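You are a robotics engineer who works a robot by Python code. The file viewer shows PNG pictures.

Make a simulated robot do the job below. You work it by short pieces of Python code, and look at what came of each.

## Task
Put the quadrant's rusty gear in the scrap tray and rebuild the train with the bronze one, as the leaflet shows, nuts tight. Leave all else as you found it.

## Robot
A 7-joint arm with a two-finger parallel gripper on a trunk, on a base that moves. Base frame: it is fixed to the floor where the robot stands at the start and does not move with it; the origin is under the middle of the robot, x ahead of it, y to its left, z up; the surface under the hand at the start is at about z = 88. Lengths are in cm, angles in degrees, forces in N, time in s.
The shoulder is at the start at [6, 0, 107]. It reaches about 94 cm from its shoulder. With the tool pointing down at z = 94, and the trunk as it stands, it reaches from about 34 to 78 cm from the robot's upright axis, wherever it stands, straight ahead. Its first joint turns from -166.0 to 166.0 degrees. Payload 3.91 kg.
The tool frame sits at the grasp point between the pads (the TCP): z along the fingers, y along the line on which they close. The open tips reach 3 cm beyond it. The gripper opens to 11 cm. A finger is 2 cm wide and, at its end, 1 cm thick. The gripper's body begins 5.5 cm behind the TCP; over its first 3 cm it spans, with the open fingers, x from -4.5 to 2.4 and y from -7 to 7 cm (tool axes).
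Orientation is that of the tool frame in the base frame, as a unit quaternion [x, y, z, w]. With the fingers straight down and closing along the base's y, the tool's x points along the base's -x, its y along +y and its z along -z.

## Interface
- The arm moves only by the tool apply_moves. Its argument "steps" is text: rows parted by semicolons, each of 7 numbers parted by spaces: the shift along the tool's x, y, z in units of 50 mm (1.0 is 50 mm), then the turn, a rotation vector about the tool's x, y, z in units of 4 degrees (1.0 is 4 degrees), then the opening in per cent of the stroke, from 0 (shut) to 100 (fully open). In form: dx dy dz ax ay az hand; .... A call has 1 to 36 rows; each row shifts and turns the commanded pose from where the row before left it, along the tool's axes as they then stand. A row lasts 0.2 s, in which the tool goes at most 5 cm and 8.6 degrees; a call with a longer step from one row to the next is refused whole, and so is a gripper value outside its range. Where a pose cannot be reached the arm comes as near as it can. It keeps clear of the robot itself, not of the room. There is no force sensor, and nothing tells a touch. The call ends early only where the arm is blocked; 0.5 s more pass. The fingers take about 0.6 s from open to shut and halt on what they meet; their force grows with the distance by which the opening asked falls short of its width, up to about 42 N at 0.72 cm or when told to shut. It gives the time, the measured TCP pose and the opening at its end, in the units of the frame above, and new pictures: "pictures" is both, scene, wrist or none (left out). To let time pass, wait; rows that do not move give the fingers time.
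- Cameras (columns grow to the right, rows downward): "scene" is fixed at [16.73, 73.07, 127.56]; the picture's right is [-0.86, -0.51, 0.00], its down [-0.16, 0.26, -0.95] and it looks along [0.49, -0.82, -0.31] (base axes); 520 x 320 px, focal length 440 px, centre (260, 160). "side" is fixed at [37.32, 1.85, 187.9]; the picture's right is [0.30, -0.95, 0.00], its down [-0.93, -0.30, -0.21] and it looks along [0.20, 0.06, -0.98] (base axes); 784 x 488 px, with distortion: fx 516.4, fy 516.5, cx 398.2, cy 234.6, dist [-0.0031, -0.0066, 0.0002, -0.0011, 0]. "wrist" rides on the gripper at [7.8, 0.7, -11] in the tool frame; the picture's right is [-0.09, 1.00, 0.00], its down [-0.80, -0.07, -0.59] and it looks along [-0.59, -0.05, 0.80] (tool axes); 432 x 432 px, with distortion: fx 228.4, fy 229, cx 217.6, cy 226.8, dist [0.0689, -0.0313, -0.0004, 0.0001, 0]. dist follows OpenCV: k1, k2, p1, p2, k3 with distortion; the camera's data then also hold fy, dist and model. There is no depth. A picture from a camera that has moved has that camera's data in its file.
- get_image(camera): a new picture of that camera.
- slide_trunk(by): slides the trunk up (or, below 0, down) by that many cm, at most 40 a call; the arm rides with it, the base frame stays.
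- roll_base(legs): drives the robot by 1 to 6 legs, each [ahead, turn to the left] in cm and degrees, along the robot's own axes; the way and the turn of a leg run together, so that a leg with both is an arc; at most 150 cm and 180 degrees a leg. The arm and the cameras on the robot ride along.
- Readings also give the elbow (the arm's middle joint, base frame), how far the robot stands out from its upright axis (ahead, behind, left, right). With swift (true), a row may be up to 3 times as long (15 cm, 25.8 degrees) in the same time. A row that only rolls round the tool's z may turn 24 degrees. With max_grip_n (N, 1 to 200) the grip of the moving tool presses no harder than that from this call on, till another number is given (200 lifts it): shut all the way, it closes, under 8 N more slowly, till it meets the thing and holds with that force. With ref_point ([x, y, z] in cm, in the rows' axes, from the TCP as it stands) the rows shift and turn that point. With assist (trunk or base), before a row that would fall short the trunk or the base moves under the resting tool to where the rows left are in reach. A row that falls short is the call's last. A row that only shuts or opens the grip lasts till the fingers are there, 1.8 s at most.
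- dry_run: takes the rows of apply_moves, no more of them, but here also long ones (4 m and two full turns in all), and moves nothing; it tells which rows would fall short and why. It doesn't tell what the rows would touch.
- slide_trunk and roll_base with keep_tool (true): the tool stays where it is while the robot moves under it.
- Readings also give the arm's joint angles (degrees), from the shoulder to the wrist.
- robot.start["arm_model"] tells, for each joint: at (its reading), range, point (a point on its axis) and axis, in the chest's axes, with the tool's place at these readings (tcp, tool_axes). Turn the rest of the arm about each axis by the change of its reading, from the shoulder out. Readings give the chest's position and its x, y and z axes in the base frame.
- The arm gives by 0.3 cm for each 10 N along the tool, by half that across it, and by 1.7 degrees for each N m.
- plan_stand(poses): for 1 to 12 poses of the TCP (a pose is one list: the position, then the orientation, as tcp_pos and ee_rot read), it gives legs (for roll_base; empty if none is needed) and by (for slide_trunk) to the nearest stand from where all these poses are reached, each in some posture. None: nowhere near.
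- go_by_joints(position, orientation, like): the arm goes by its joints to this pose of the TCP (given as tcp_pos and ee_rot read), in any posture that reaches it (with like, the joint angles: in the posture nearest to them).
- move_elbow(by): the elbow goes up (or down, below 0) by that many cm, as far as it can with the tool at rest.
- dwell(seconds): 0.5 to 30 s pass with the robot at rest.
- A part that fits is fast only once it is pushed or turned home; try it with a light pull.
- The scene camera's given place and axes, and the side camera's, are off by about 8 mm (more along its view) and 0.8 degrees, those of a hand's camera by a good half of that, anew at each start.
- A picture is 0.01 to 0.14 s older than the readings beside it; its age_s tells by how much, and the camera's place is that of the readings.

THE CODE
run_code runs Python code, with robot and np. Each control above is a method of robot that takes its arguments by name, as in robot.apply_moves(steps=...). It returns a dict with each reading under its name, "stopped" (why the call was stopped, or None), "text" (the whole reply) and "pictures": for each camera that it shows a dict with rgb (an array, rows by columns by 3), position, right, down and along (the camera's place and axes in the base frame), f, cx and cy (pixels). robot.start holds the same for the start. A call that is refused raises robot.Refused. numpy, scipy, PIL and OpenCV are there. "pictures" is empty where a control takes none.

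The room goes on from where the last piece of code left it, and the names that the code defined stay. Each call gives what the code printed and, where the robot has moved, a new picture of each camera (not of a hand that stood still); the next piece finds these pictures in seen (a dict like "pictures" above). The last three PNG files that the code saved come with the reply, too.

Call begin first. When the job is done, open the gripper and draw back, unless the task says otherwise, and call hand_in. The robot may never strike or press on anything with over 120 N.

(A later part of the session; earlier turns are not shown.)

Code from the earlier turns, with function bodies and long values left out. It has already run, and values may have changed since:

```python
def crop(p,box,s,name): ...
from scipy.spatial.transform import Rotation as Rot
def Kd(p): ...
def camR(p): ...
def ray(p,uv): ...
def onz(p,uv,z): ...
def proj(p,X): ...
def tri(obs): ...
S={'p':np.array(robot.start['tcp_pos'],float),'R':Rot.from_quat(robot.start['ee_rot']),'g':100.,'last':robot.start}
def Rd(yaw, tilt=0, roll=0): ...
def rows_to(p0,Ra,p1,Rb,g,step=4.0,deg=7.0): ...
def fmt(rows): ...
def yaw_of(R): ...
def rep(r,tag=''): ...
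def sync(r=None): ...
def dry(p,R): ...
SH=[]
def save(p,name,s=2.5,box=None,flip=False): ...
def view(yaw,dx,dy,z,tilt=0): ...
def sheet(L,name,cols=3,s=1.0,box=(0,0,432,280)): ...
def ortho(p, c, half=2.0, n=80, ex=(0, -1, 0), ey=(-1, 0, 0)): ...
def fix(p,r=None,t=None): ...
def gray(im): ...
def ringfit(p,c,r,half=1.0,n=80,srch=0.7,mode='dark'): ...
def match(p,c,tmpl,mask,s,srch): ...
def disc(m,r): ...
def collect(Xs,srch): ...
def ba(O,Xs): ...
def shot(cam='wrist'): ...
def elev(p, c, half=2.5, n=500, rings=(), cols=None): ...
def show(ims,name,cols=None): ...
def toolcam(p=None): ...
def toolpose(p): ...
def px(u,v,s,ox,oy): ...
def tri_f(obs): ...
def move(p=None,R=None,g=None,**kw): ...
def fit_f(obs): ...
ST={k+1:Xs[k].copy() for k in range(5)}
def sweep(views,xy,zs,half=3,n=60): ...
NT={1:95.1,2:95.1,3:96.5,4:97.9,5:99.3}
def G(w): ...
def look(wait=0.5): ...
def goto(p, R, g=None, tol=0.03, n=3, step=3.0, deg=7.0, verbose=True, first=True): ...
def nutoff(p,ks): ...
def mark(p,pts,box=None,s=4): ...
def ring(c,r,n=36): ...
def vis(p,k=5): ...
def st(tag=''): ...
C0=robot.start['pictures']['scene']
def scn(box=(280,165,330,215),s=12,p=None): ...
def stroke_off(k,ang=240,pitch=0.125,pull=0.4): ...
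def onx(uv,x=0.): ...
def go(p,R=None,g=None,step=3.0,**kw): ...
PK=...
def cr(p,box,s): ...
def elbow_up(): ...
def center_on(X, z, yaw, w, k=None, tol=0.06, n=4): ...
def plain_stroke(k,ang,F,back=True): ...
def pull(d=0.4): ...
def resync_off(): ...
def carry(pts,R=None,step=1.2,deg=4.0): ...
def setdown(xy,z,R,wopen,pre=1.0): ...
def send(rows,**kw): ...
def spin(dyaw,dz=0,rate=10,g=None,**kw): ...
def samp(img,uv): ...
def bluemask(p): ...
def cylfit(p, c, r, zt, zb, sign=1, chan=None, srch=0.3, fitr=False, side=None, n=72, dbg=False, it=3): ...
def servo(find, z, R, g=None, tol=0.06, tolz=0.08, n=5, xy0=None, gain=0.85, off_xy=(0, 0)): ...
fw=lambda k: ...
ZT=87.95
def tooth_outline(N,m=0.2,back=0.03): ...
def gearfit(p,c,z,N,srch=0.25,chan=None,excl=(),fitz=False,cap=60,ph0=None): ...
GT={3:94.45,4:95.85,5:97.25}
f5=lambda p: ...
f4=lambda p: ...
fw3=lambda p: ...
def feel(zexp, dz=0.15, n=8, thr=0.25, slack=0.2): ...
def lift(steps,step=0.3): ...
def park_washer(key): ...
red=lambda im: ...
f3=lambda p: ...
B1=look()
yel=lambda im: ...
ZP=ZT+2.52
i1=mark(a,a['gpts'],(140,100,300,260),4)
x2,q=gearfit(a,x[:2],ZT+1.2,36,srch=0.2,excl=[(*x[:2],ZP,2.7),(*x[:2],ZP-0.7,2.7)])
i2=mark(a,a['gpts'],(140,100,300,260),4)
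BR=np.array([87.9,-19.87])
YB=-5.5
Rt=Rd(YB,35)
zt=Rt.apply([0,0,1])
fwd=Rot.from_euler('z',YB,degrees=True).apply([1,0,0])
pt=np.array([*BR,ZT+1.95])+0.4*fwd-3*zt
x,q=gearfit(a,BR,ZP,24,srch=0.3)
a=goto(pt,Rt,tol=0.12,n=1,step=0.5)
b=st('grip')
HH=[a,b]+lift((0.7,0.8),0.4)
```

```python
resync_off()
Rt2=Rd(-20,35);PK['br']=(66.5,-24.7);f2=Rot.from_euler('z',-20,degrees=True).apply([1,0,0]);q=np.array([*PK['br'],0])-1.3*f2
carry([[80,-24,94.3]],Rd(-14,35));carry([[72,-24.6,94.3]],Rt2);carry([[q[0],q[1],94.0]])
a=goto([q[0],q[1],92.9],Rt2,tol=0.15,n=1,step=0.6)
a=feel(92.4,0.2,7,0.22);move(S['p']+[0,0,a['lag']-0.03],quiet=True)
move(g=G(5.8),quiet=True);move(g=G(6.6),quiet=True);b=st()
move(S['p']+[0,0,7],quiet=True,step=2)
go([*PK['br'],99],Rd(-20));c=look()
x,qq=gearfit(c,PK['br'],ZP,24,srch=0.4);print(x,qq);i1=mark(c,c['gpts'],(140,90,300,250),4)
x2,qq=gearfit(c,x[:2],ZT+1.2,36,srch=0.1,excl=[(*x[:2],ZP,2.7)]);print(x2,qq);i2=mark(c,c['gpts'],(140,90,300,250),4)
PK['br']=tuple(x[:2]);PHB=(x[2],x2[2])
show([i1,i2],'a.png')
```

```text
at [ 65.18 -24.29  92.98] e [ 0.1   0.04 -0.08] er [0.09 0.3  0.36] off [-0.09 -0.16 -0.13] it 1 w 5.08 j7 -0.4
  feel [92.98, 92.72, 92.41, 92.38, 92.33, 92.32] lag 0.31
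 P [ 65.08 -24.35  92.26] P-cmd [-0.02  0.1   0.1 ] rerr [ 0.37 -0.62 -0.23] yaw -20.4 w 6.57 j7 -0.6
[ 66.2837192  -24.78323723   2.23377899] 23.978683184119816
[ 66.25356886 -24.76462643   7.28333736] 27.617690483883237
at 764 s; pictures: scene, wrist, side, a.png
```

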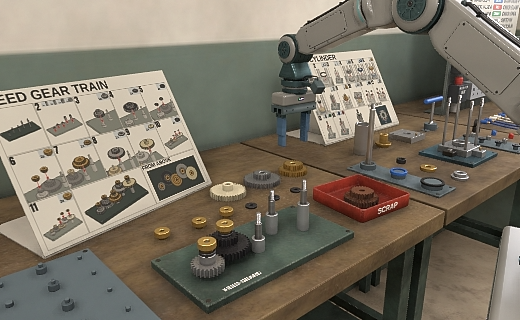

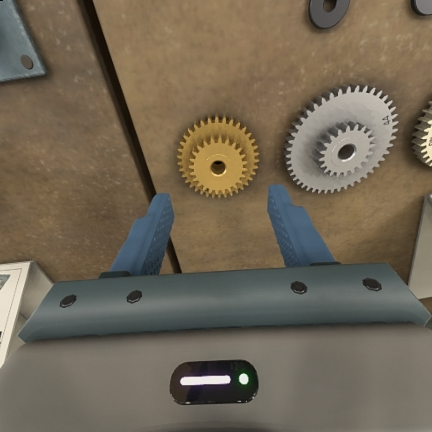

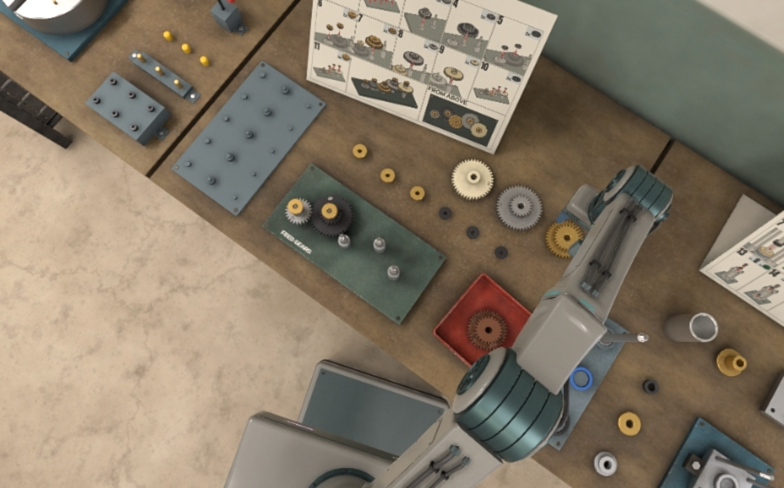

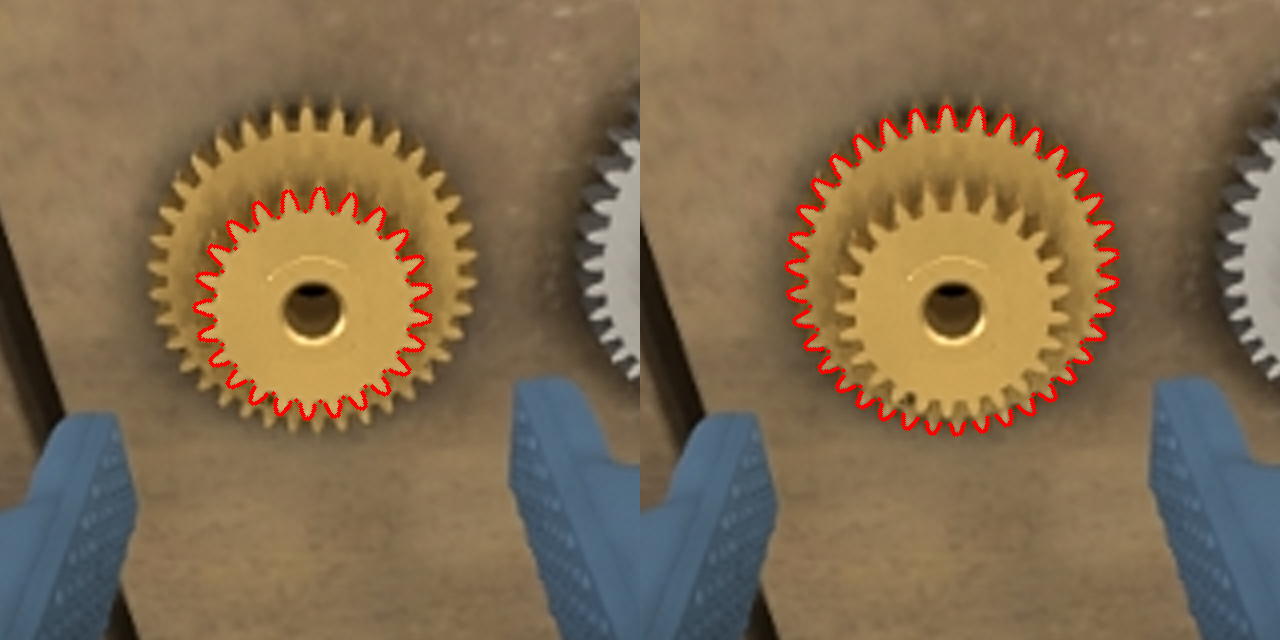

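```python
RUSTY=None
for p in SH[::-1]:
    if p['cam']=='wrist' and abs(p['w']-5.09)<0.02 and abs(p['tp'][0]-52)<0.5 and p['tp'][2]<96.55: RUSTY=fix(p);break
RUSTY['P'],RUSTY['R']=toolpose(RUSTY)
nutch=lambda im:-(im[...,0]-im[...,2])
def nutfit(p,k): return cylfit(p,ST[k],1.4,NT[k]-0.1,NT[k]-0.95,chan=nutch,fitr=True)
print('ref',RUSTY['P'],nutfit(RUSTY,2),ST[2],gearfit(RUSTY,ST[3],GT[3]-0.07,24,chan=red)[0]);nutoff(RUSTY,[2])
fb=lambda p:gearfit(p,PK['br'],ZP,24)[0][:2]
a=servo(fb,ZT+1.2+0.3+3,Rd(-20.3),G(6.4),xy0=PK['br'],tolz=0.12,n=4);print(S['off'])
move(g=0,max_grip_n=35,quiet=True);b=st('grip');GB=b
print(gearfit(b,PK['br'],ZP,24)[0],b['P'])
HH=[b]+lift((0.7,2.0),0.5)
show([cr(h,(140,120,300,270),4) for h in HH],'a.png',3)
```

```text
ref [52.04417872 16.12418132 96.34072643] (array([55.9661564 , 19.98881995]), np.float64(1.4013211331299378), np.float64(0.005261615162146072), 72) [56.09475679 19.96732681 94.80111657] [52.00820532 16.1287253   6.68008212]
 nut 2 [-0.14  0.  ] 0.86
  e [-0.04  0.19  0.08] er [-0.34  0.35  0.15]
  e [-0.06  0.05  0.14] er [-0.08 -0.07  0.16]
  e [-0.02  0.03 -0.07] er [-0.15 -0.11  0.09]
[-0.19753734  0.06677435 -0.0209663 ]
grip P [ 66.29 -24.76  92.59] P-cmd [ 0.19 -0.02  0.1 ] rerr [ 0.41 -0.32  0.1 ] yaw -20.0 w 5.07 j7 -1.0
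[ 66.30299041 -24.80763423   2.21058283] [ 66.28823568 -24.7590557   92.5936756 ]
0.7 P [ 66.24 -24.79  92.97] P-cmd [ 0.14 -0.05 -0.23] rerr [ 0.42 -0.27  0.13] yaw -20.0 w 5.07 j7 -1.0
2.0 P [ 66.02 -24.59  95.17] P-cmd [-0.08  0.16 -0.03] rerr [ 0.56 -0.22  0.19] yaw -20.0 w 5.07 j7 -1.0
at 773 s; pictures: scene, wrist, side, a.png
```

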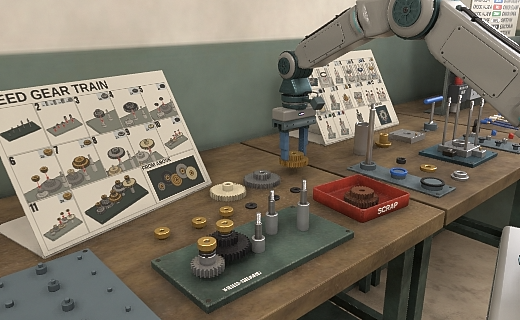

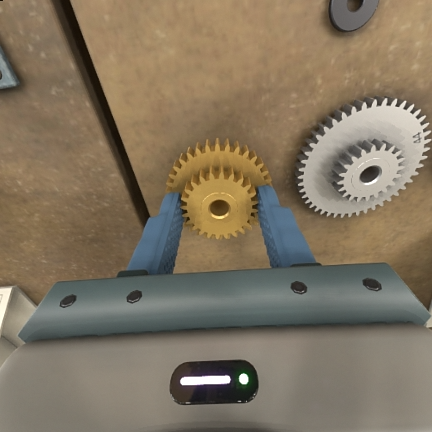

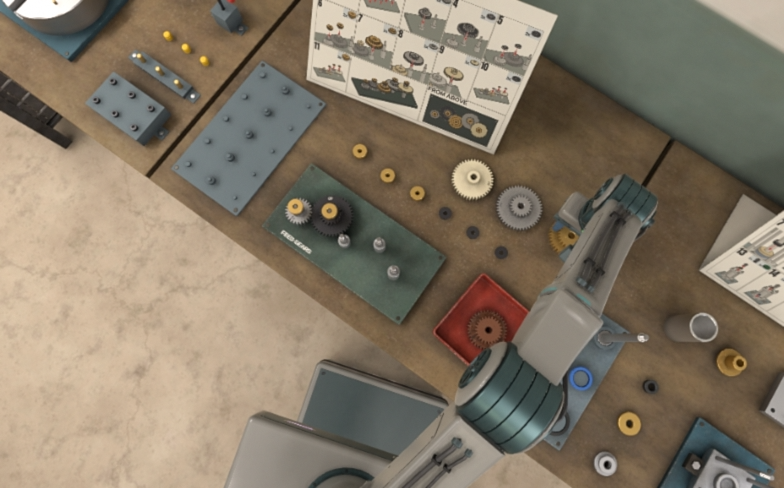

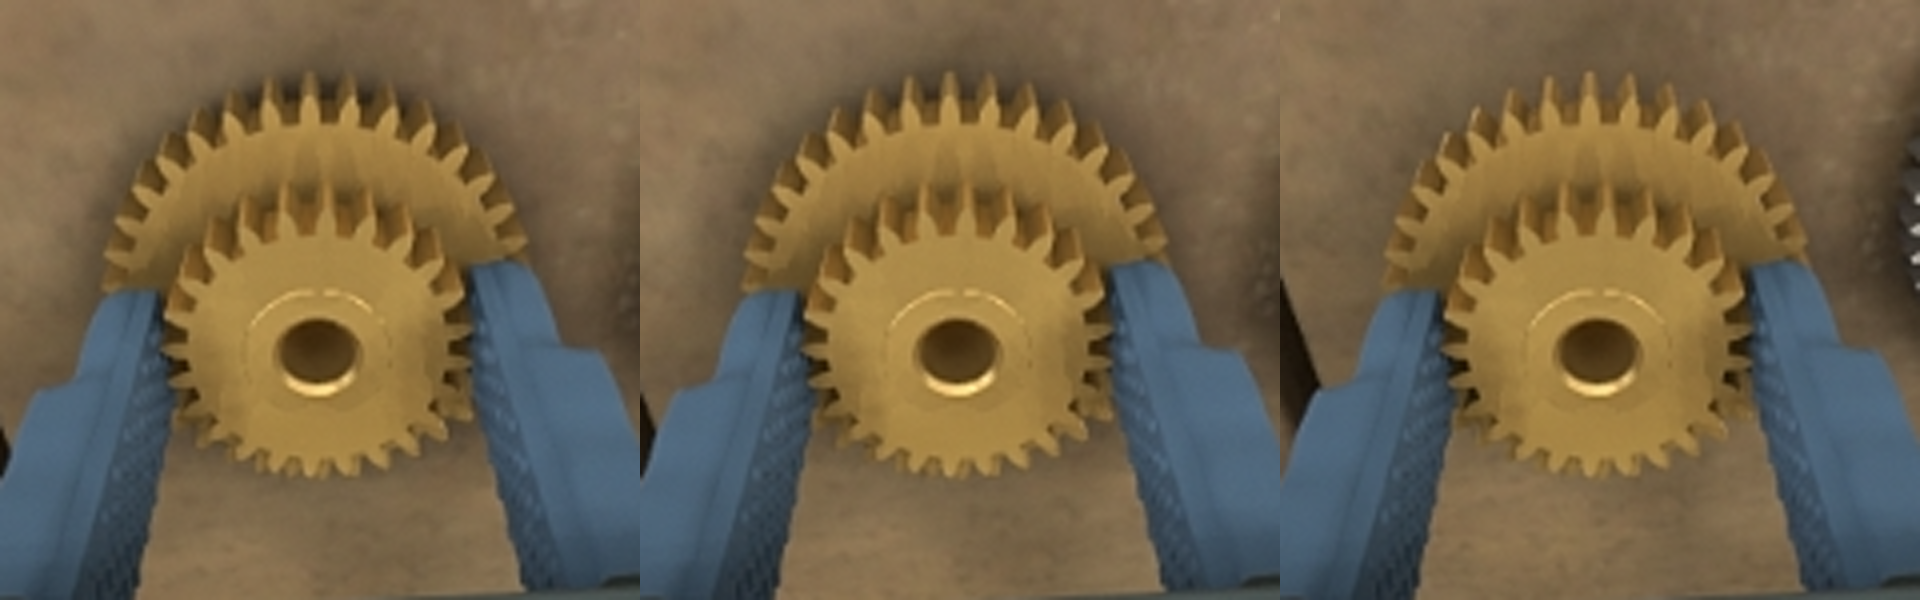

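```python
def held(p,t):   # world position of a tool-frame point, in that picture's frame
    return p['P']+p['R'].apply(t)
def mesh_phase(cA,NA,phA,cB,NB):
    # phase that gear B needs to mesh with gear A
    al=np.degrees(np.arctan2(cB[1]-cA[1],cB[0]-cA[0]));fA=(al-phA)/(360/NA)
    return (al+180-(0.5-fA)*360/NB)%(360/NB)
def wrap(x,m): return (x+m/2)%m-m/2
HB=GB['R'].inv().apply(np.r_[gearfit(GB,PK['br'],ZP,24)[0][:2],ZP]-GB['P']);print('pinion top in tool',HB)
carry([[65,-22,100]]);carry([[62,-8,104]],Rd(-50));carry([[57,8,106]],Rd(-90));carry([[52.1,16,106]],Rd(-105.9))
elbow_up()
a=goto([ST[3][0],ST[3][1],101.7],Rd(-105.9),tol=0.12,n=2,step=1.0)
def meas3(a):
    n2=nutfit(a,2);d=n2[0]-ST[2][:2];H=held(a,HB)
    gp,q=gearfit(a,H,H[2],24,srch=0.0);gw,q2=gearfit(a,H,H[2]-1.32,36,srch=0.0,excl=[(*H[:2],H[2],2.7)])
    ex=[(*n2[0],NT[2],1.45),(*n2[0],NT[2]-1,1.45),(*H[:2],H[2]-1.32,3.9),(*H[:2],H[2]-2.52,3.9)]
    g2,q3=gearfit(a,n2[0],93.0,20,srch=0.0,excl=ex);pts2=a['gpts']
    want=mesh_phase(ST[2],20,g2[2],ST[3],36)
    e=ST[3][:2]+d-gp[:2]
    print('nut2 d',np.round(d,2),'held',np.round(gp[:2]-H[:2],2),'xy err',np.round(e,2),'pin2',np.round(g2-[*n2[0],0],2),'q %.0f'%q3,'wheel ph %.2f want %.2f'%(gw[2],want),'z %.2f'%a['P'][2])
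    return e,wrap(want-gw[2],10),pts2
e,dp,pts2=meas3(a)
show([mark(a,pts2,(140,20,340,260),4),scn((220,165,300,255),8)],'a.png')
```

```text
pinion top in tool [-0.03232497 -0.0427203   2.12360677]
at [ 52.01  15.95 101.63] e [0.08 0.07 0.07] er [-0.08  0.13 -0.15] off [ 0.05 -0.01  0.02] it 2 w 5.07 j7 120.4
nut2 d [-0.09 -0.07] held [-0. -0.] xy err [0.03 0.03] pin2 [-0.01  0.02  4.77] q 13 wheel ph 1.54 want 1.62 z 101.63
at 788 s; pictures: scene, wrist, side, a.png
```

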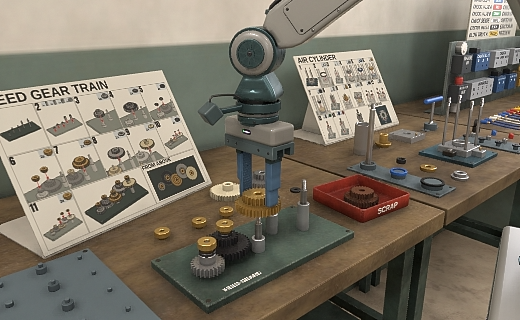

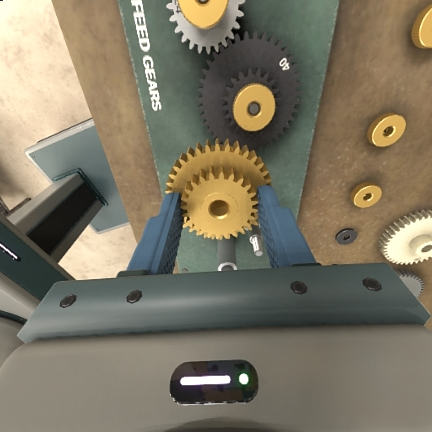

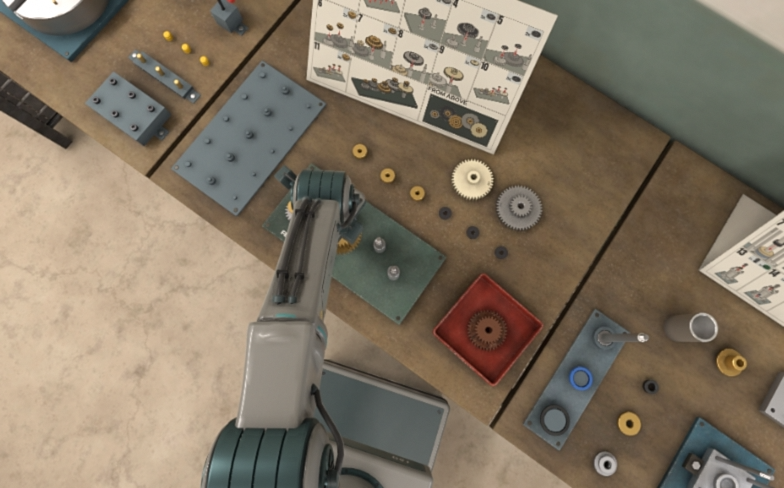

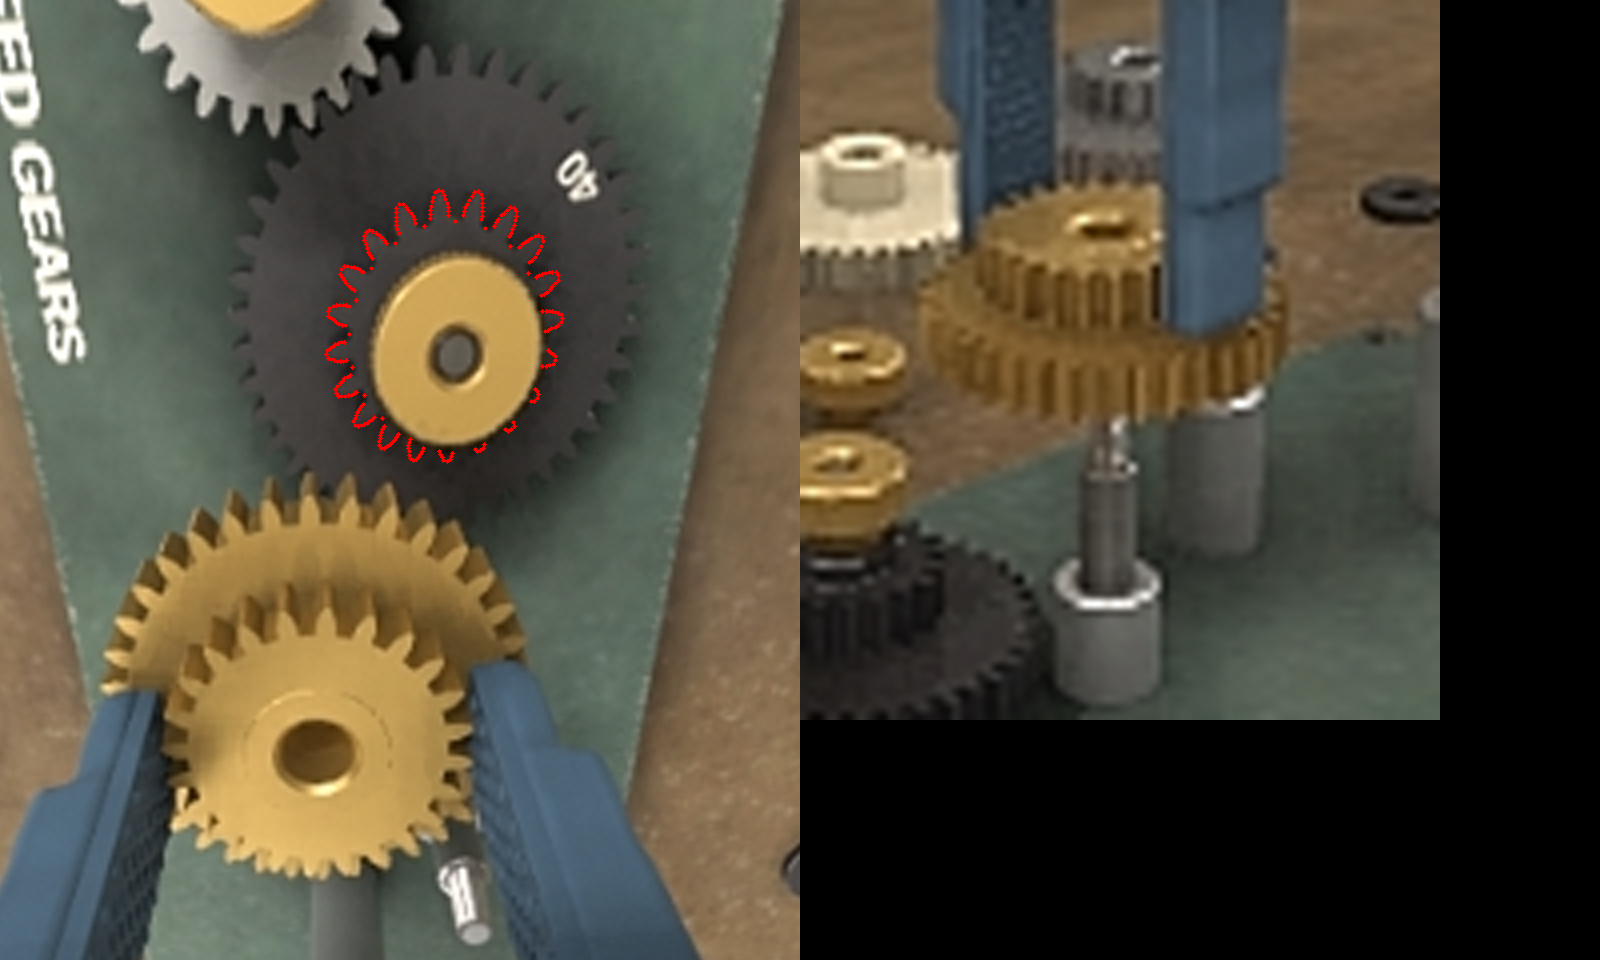

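```python
def descend(zs,meas,R,maxlag=0.35,tol=0.06):
    # lower through the heights zs, trimming xy and yaw between steps
    H=[]
    for z in zs:
        move([S['p'][0],S['p'][1],z+S['off'][2]],quiet=True,step=0.3);a=look();H.append(a)
        lag=a['P'][2]-z;out=meas(a);e,dp=out[0],out[1];print('   z',z,'lag %.2f'%lag,'w',a['w'])
        if lag>maxlag: print('held up');break
        if z!=zs[-1] and (np.abs(e).max()>tol or abs(dp)>0.4):
            S['pend']=(e,dp);move(S['p']+np.r_[np.clip(e,-.2,.2)*0.8,0],Rot.from_euler('z',np.clip(dp,-2,2) if abs(dp)>0.4 else 0,degrees=True)*S['R'],quiet=True)
    return H
H=descend([101.0,100.4,99.4,98.8,97.9],meas3,None)
show([cr(h,(140,80,300,260),3) for h in H]+[scn((220,180,300,260),6)],'a.png',3)
```

```text
nut2 d [0.02 0.03] held [-0. -0.] xy err [0. 0.] pin2 [-0.02  0.02  4.49] q 14 wheel ph 1.56 want 1.77 z 101.15
   z 101.0 lag 0.15 w 5.07
nut2 d [-0.07  0.01] held [-0. -0.] xy err [ 0.06 -0.09] pin2 [-0.01  0.02  4.64] q 14 wheel ph 1.54 want 1.69 z 100.59
   z 100.4 lag 0.19 w 5.07
nut2 d [-0.03 -0.12] held [-0. -0.] xy err [-0.04  0.08] pin2 [-0.02  0.    4.6 ] q 14 wheel ph 1.58 want 1.71 z 99.41
   z 99.4 lag 0.01 w 5.07
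nut2 d [ 0.01 -0.06] held [-0. -0.] xy err [ 0.04 -0.04] pin2 [-0.02  0.01  4.36] q 17 wheel ph 1.48 want 1.85 z 98.85
   z 98.8 lag 0.05 w 5.07
nut2 d [-0.02 -0.04] held [-0. -0.] xy err [0.04 0.03] pin2 [-0.02  0.02  4.5 ] q 18 wheel ph 1.52 want 1.77 z 98.03
   z 97.9 lag 0.13 w 5.07
at 796 s; pictures: scene, wrist, side, a.png
```

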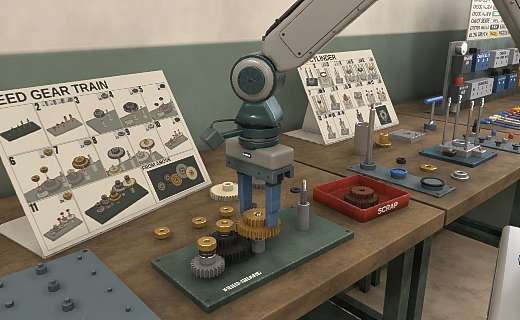

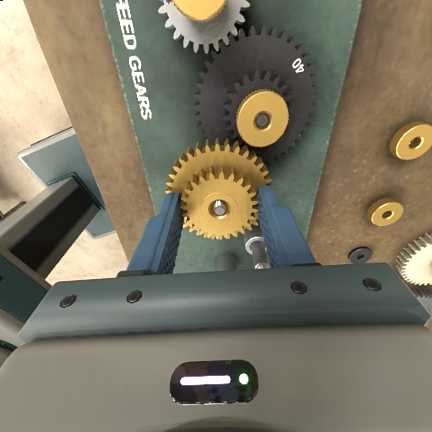

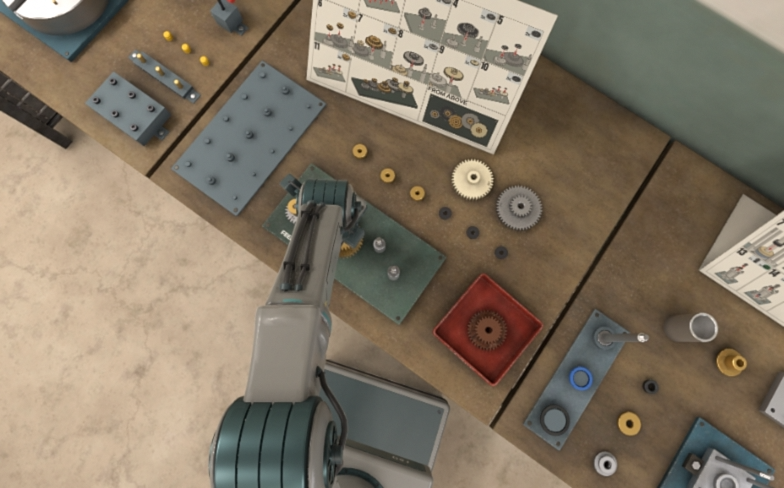

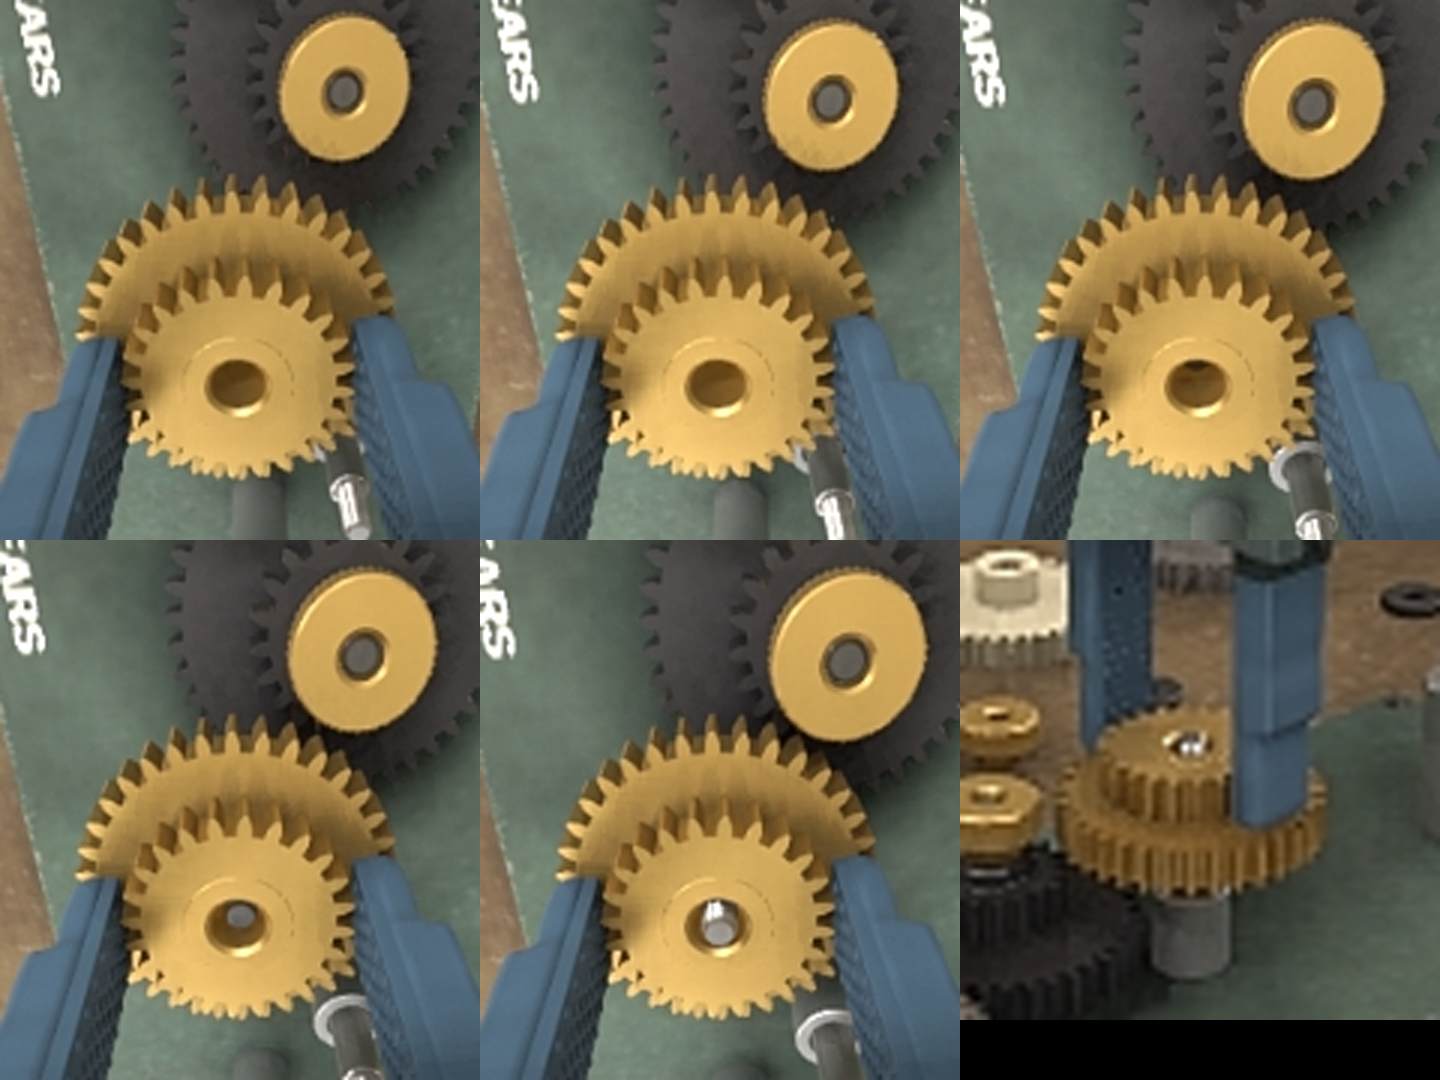

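```python
H=descend([97.3,96.8],meas3,None,tol=0.2)
if H[-1]['P'][2]<97.1:
    a=feel(96.5,0.15,6,0.22);H.append(a)
show([cr(h,(140,80,300,260),3) for h in H]+[cr(RUSTY,(140,80,300,260),3),scn((220,190,300,270),6),scn((220,190,300,270),6,C0)],'a.png',3)
```

```text
nut2 d [-0.05  0.04] held [-0. -0.] xy err [-0.03  0.03] pin2 [-0.    0.01  4.65] q 19 wheel ph 1.51 want 1.69 z 97.37
   z 97.3 lag 0.07 w 5.07
nut2 d [-0.03  0.01] held [-0. -0.] xy err [-0.01  0.04] pin2 [-0.   -0.    4.67] q 19 wheel ph 1.51 want 1.68 z 96.92
   z 96.8 lag 0.12 w 5.07
  feel [96.92, 96.79, 96.52, 96.53, 96.31, 96.22, 96.22] lag 0.32
at 805 s; pictures: scene, wrist, side, a.png
```

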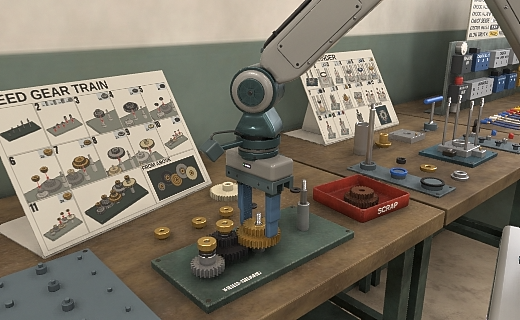

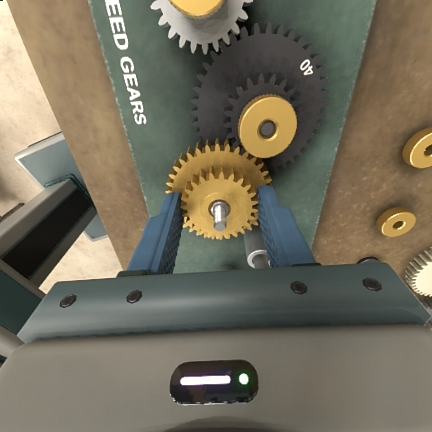

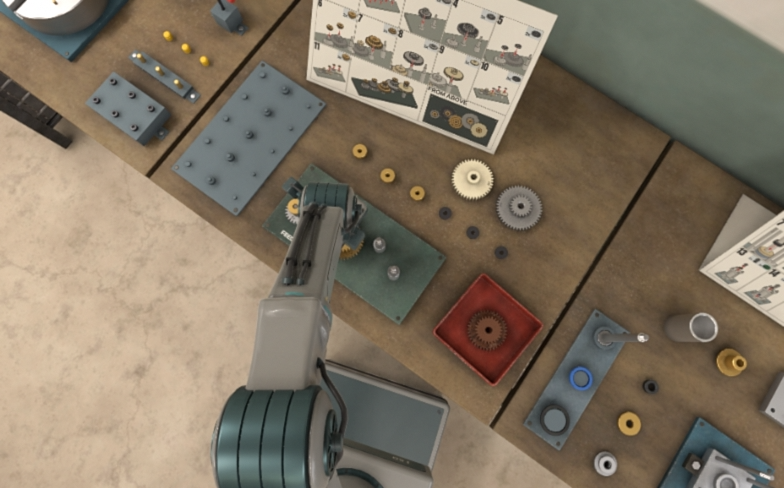

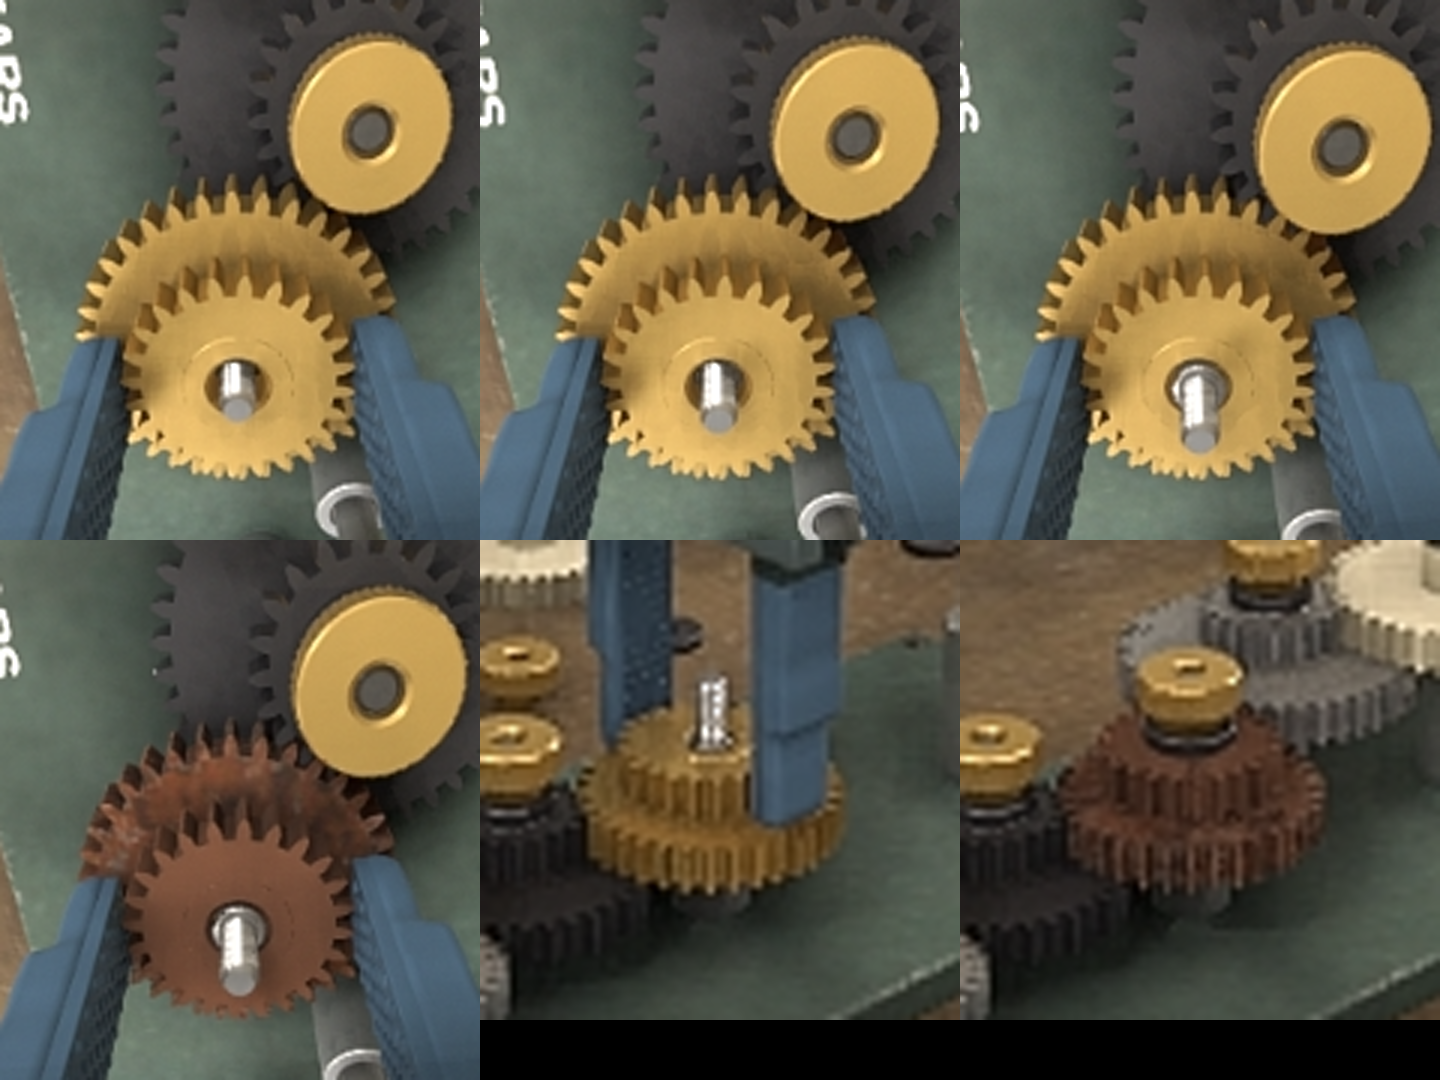

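```python
move(S['p']+[0,0,0.27],quiet=True);move(g=G(5.7),quiet=True);move(g=G(6.4),quiet=True);a=look()
move(S['p']+[0,0,5],quiet=True,step=1.0);a=look();n2=nutfit(a,2)[0]
g3,q=gearfit(a,ST[3],GT[3]-0.1,24);print(g3,q,g3[:2]-n2,(ST[3]-ST[2])[:2]);PH3=g3[2]
go([52,16,106]);go([62,-2,105],Rd(-50),G(5.8));go([*PK['g4'],99],Rd(-18));a=look()
x,q=gearfit(a,PK['g4'],ZP,20);print(x,q);yg=-18+wrap(x[2]+9-90+18,18);print('yaw',yg)
fg=lambda p:gearfit(p,PK['g4'],ZT+1.2,44)[0][:2]
a=servo(fg,ZT+1.2+0.3+3,Rd(yg),G(5.8),xy0=PK['g4'],tolz=0.12,n=4);print(S['off'])
move(g=0,max_grip_n=35,quiet=True);GG=st('grip')
xg=gearfit(GG,PK['g4'],ZT+1.2,44)[0];HG=GG['R'].inv().apply(np.r_[xg[:2],ZT+1.2]-GG['P']);print(xg,HG)
HH=[GG]+lift((0.7,2.0),0.5)
show([cr(h,(140,110,300,270),4) for h in HH],'a.png',3)
```

```text
[52.03565648 16.05827997  6.46227219] 23.005393743162557 [-3.99041786 -3.83949144] [-4.00611917 -3.9411407 ]
[ 69.53120757 -14.43754814   9.08857392] 24.267995722401146
yaw -17.911426079123558
  e [-0.03 -0.07 -0.21] er [-0.44  0.16  0.28]
  e [-0.07  0.05  0.14] er [ 0.21 -0.05 -0.28]
  e [ 0.01 -0.05 -0.06] er [ 0.23  0.02 -0.31]
[-0.03298537 -0.07974316 -0.09092246]
grip P [ 69.62 -14.46  92.48] P-cmd [ 0.11 -0.03  0.06] rerr [ 0.26 -0.21  0.02] yaw -17.6 w 4.29 j7 6.5
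[ 69.61245847 -14.5075828    0.99346211] [-0.00416295 -0.03299865  3.32641591]
0.7 P [ 69.58 -14.52  92.87] P-cmd [ 0.07 -0.08 -0.24] rerr [ 0.19 -0.08  0.01] yaw -17.6 w 4.29 j7 6.5
2.0 P [ 69.58 -14.5   95.1 ] P-cmd [ 0.07 -0.06 -0.01] rerr [ 0.2  -0.09  0.07] yaw -17.6 w 4.29 j7 6.5
at 824 s; pictures: scene, wrist, side, a.png
```

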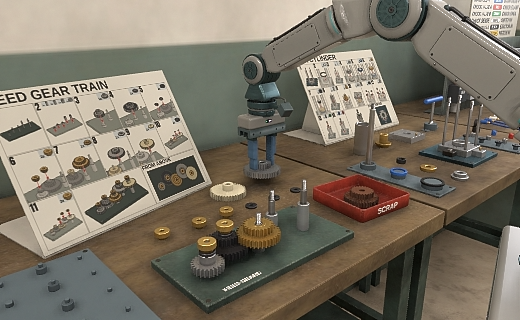

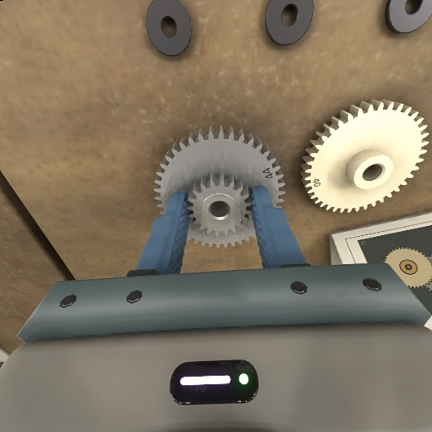

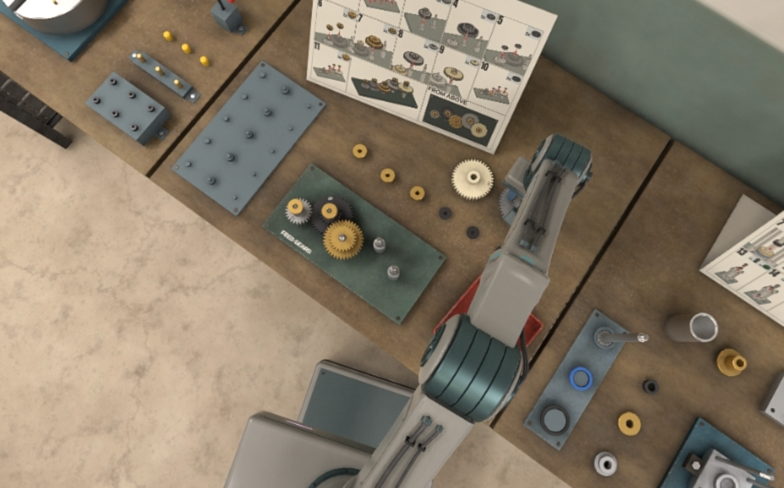

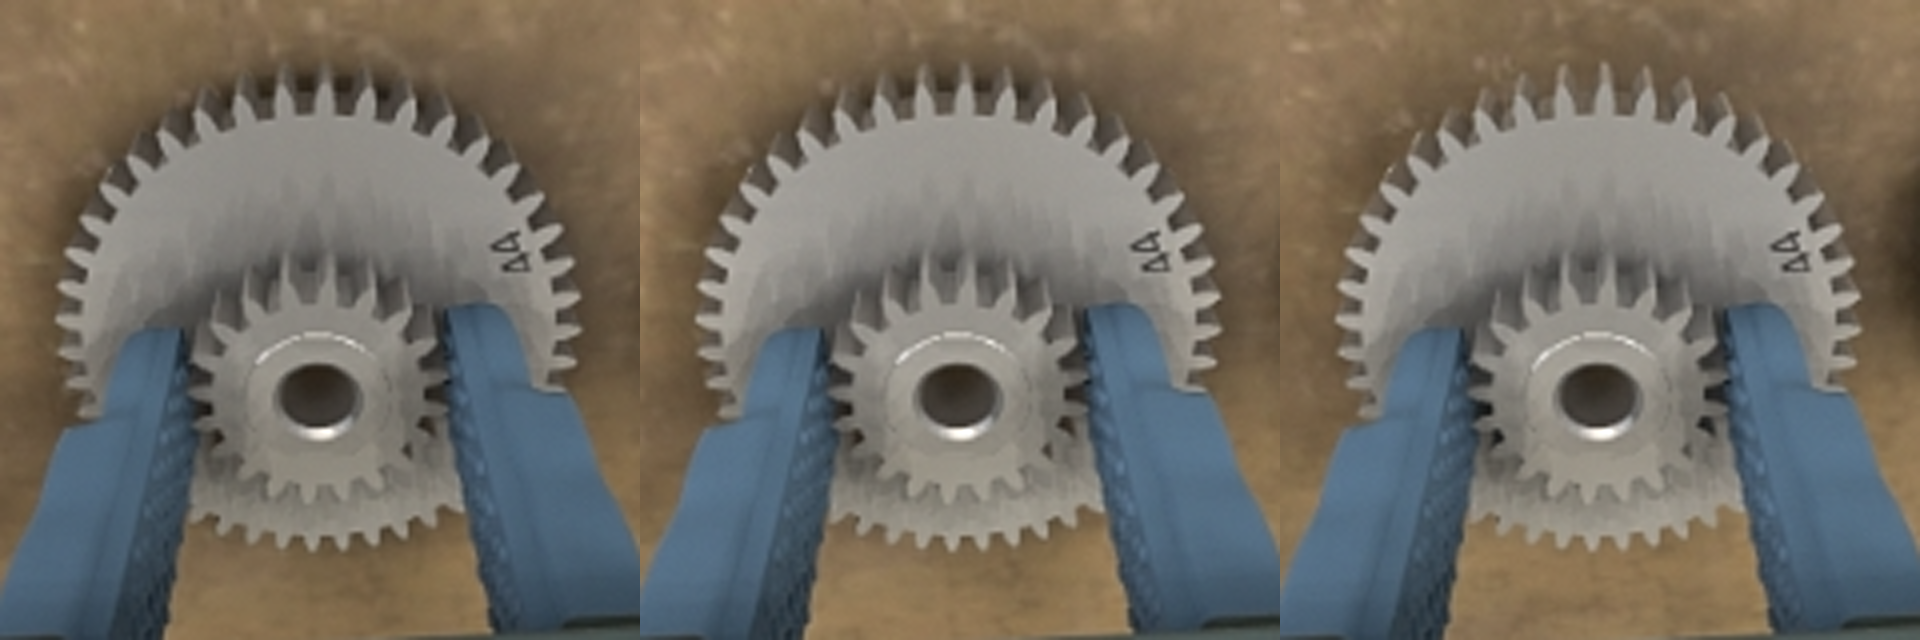

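```python
WH={2:91.53,3:92.93,4:94.33,5:95.73}
carry([[68,-12,100]]);carry([[62,0,106]],Rd(-60));carry([[53.35,9.35,106]],Rd(-100.3))
a=goto([ST[4][0],ST[4][1],102.9],Rd(-100.3),tol=0.12,n=2,step=1.0)
def meas4(a):
    H=held(a,HG);gw,q2=gearfit(a,H,H[2],44,srch=0.0)
    ex=[(*H[:2],H[2],4.7),(*H[:2],H[2]-1.2,4.7)]
    g3,q3=gearfit(a,ST[3],94.3,24,srch=0.1,excl=ex);pts=a['gpts'];d=g3[:2]-ST[3][:2]
    want=mesh_phase(ST[3],24,g3[2],ST[4],44);e=ST[4][:2]+d-gw[:2]
    print('pin3 d',np.round(d,2),'ph %.2f q %.0f'%(g3[2],q3),'held',np.round(gw[:2]-H[:2],2),'xy err',np.round(e,2),'wheel ph %.2f want %.2f'%(gw[2],want),'z %.2f'%a['P'][2])
    return e,wrap(want-gw[2],360/44),pts
e,dp,pts=meas4(a)
show([mark(a,pts,(100,10,300,260),3),scn((235,155,315,245),8)],'a.png')
```

```text
at [ 53.33   9.29 102.86] e [-0.01  0.03  0.04] er [-0.14  0.19 -0.03] off [-0.04 -0.06 -0.05] it 0 w 4.29 j7 107.3
pin3 d [ 0.03 -0.  ] ph 6.62 q 27 held [-0. -0.] xy err [0.05 0.01] wheel ph 0.07 want 0.18 z 102.86
at 833 s; pictures: scene, wrist, side, a.png
```

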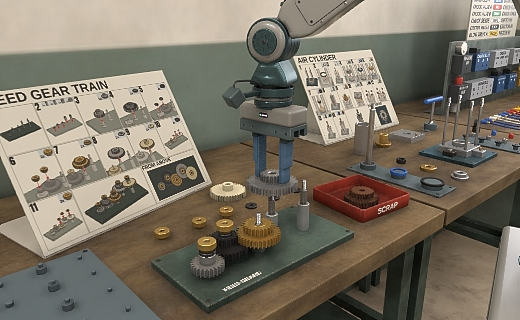

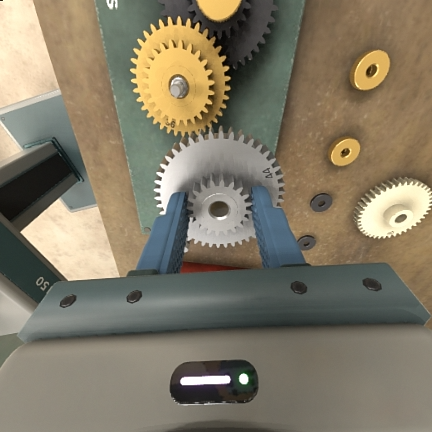

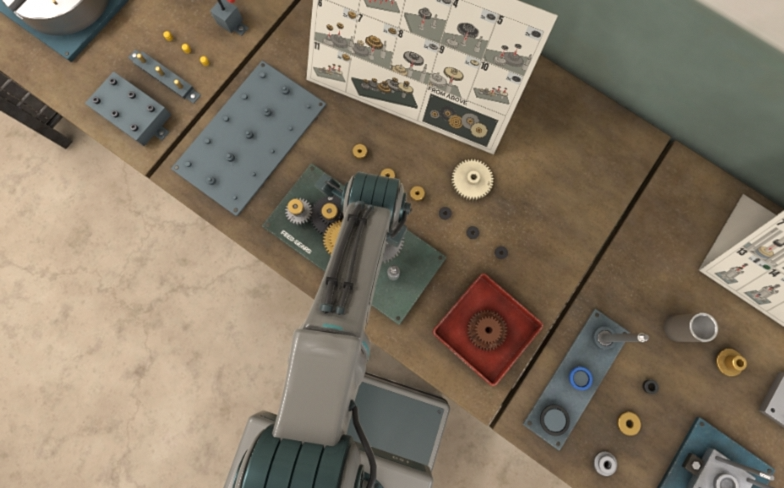

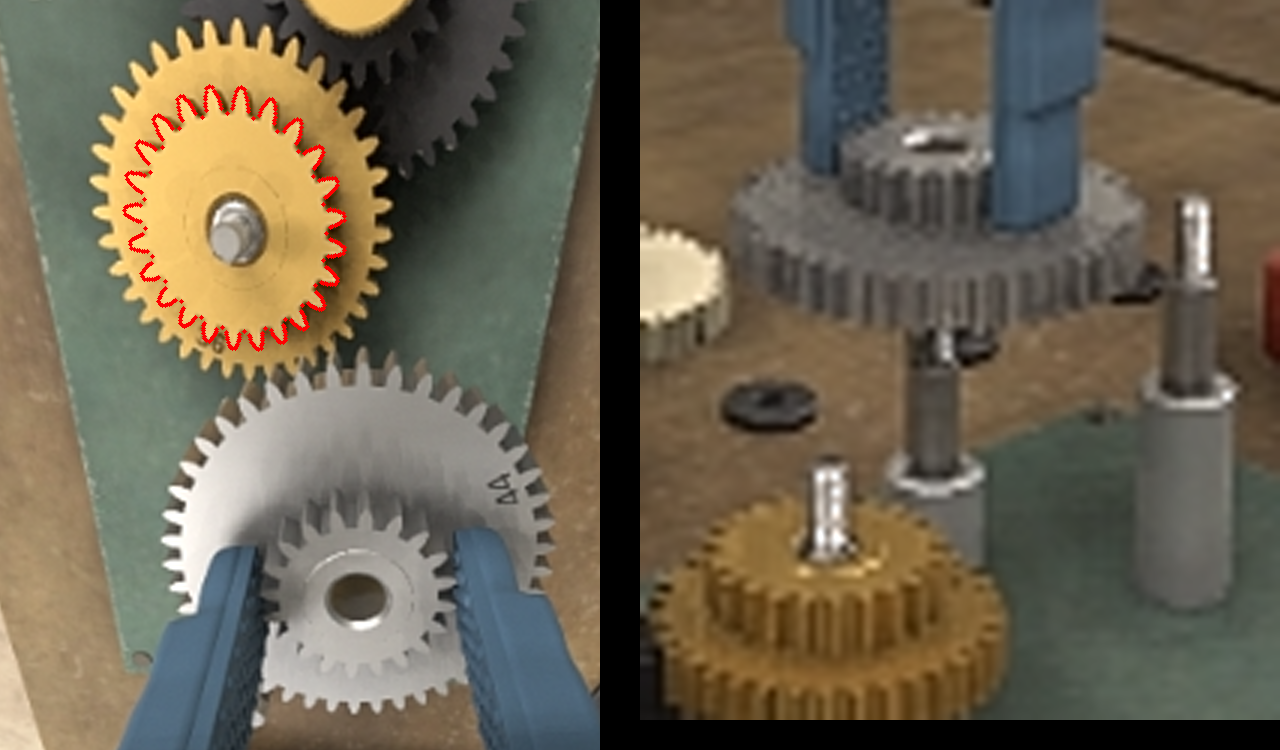

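```python
H=descend([102.3,101.6,100.6,100.0,99.1,98.5,98.0],meas4,None,tol=0.08)
if H[-1]['P'][2]<98.3:
    a=feel(97.65,0.15,7,0.22);H.append(a)
show([cr(h,(140,80,300,260),3) for h in H[-4:]]+[scn((235,175,315,255),6),scn((235,175,315,255),6,C0)],'a.png',3)
```

```text
pin3 d [-0.12  0.02] ph 6.69 q 28 held [-0. -0.] xy err [-0.04  0.1 ] wheel ph 0.12 want 0.14 z 102.39
   z 102.3 lag 0.09 w 4.29
pin3 d [-0.03  0.08] ph 6.64 q 27 held [-0. -0.] xy err [ 0.08 -0.07] wheel ph 0.07 want 0.17 z 101.64
   z 101.6 lag 0.04 w 4.29
pin3 d [0.09 0.04] ph 6.57 q 25 held [-0. -0.] xy err [ 0.03 -0.05] wheel ph 0.03 want 0.21 z 100.48
   z 100.6 lag -0.12 w 4.29
pin3 d [-0.08  0.01] ph 6.48 q 30 held [-0. -0.] xy err [-0.01 -0.05] wheel ph 8.17 want 0.26 z 100.16
   z 100.0 lag 0.16 w 4.29
pin3 d [-0.09  0.  ] ph 6.59 q 26 held [-0.   -0.01] xy err [ 0.   -0.02] wheel ph 0.01 want 0.20 z 99.10
   z 99.1 lag 0.00 w 4.29
pin3 d [ 0.06 -0.04] ph 6.65 q 26 held [-0. -0.] xy err [-0.04 -0.05] wheel ph 0.08 want 0.17 z 98.49
   z 98.5 lag -0.01 w 4.29
pin3 d [-0.05  0.07] ph 6.52 q 27 held [-0. -0.] xy err [-0.01 -0.03] wheel ph 0.04 want 0.24 z 98.01
   z 98.0 lag 0.01 w 4.29
  feel [98.03, 97.78, 97.81, 97.69, 97.68] lag 0.28
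at 848 s; pictures: scene, wrist, side, a.png
```

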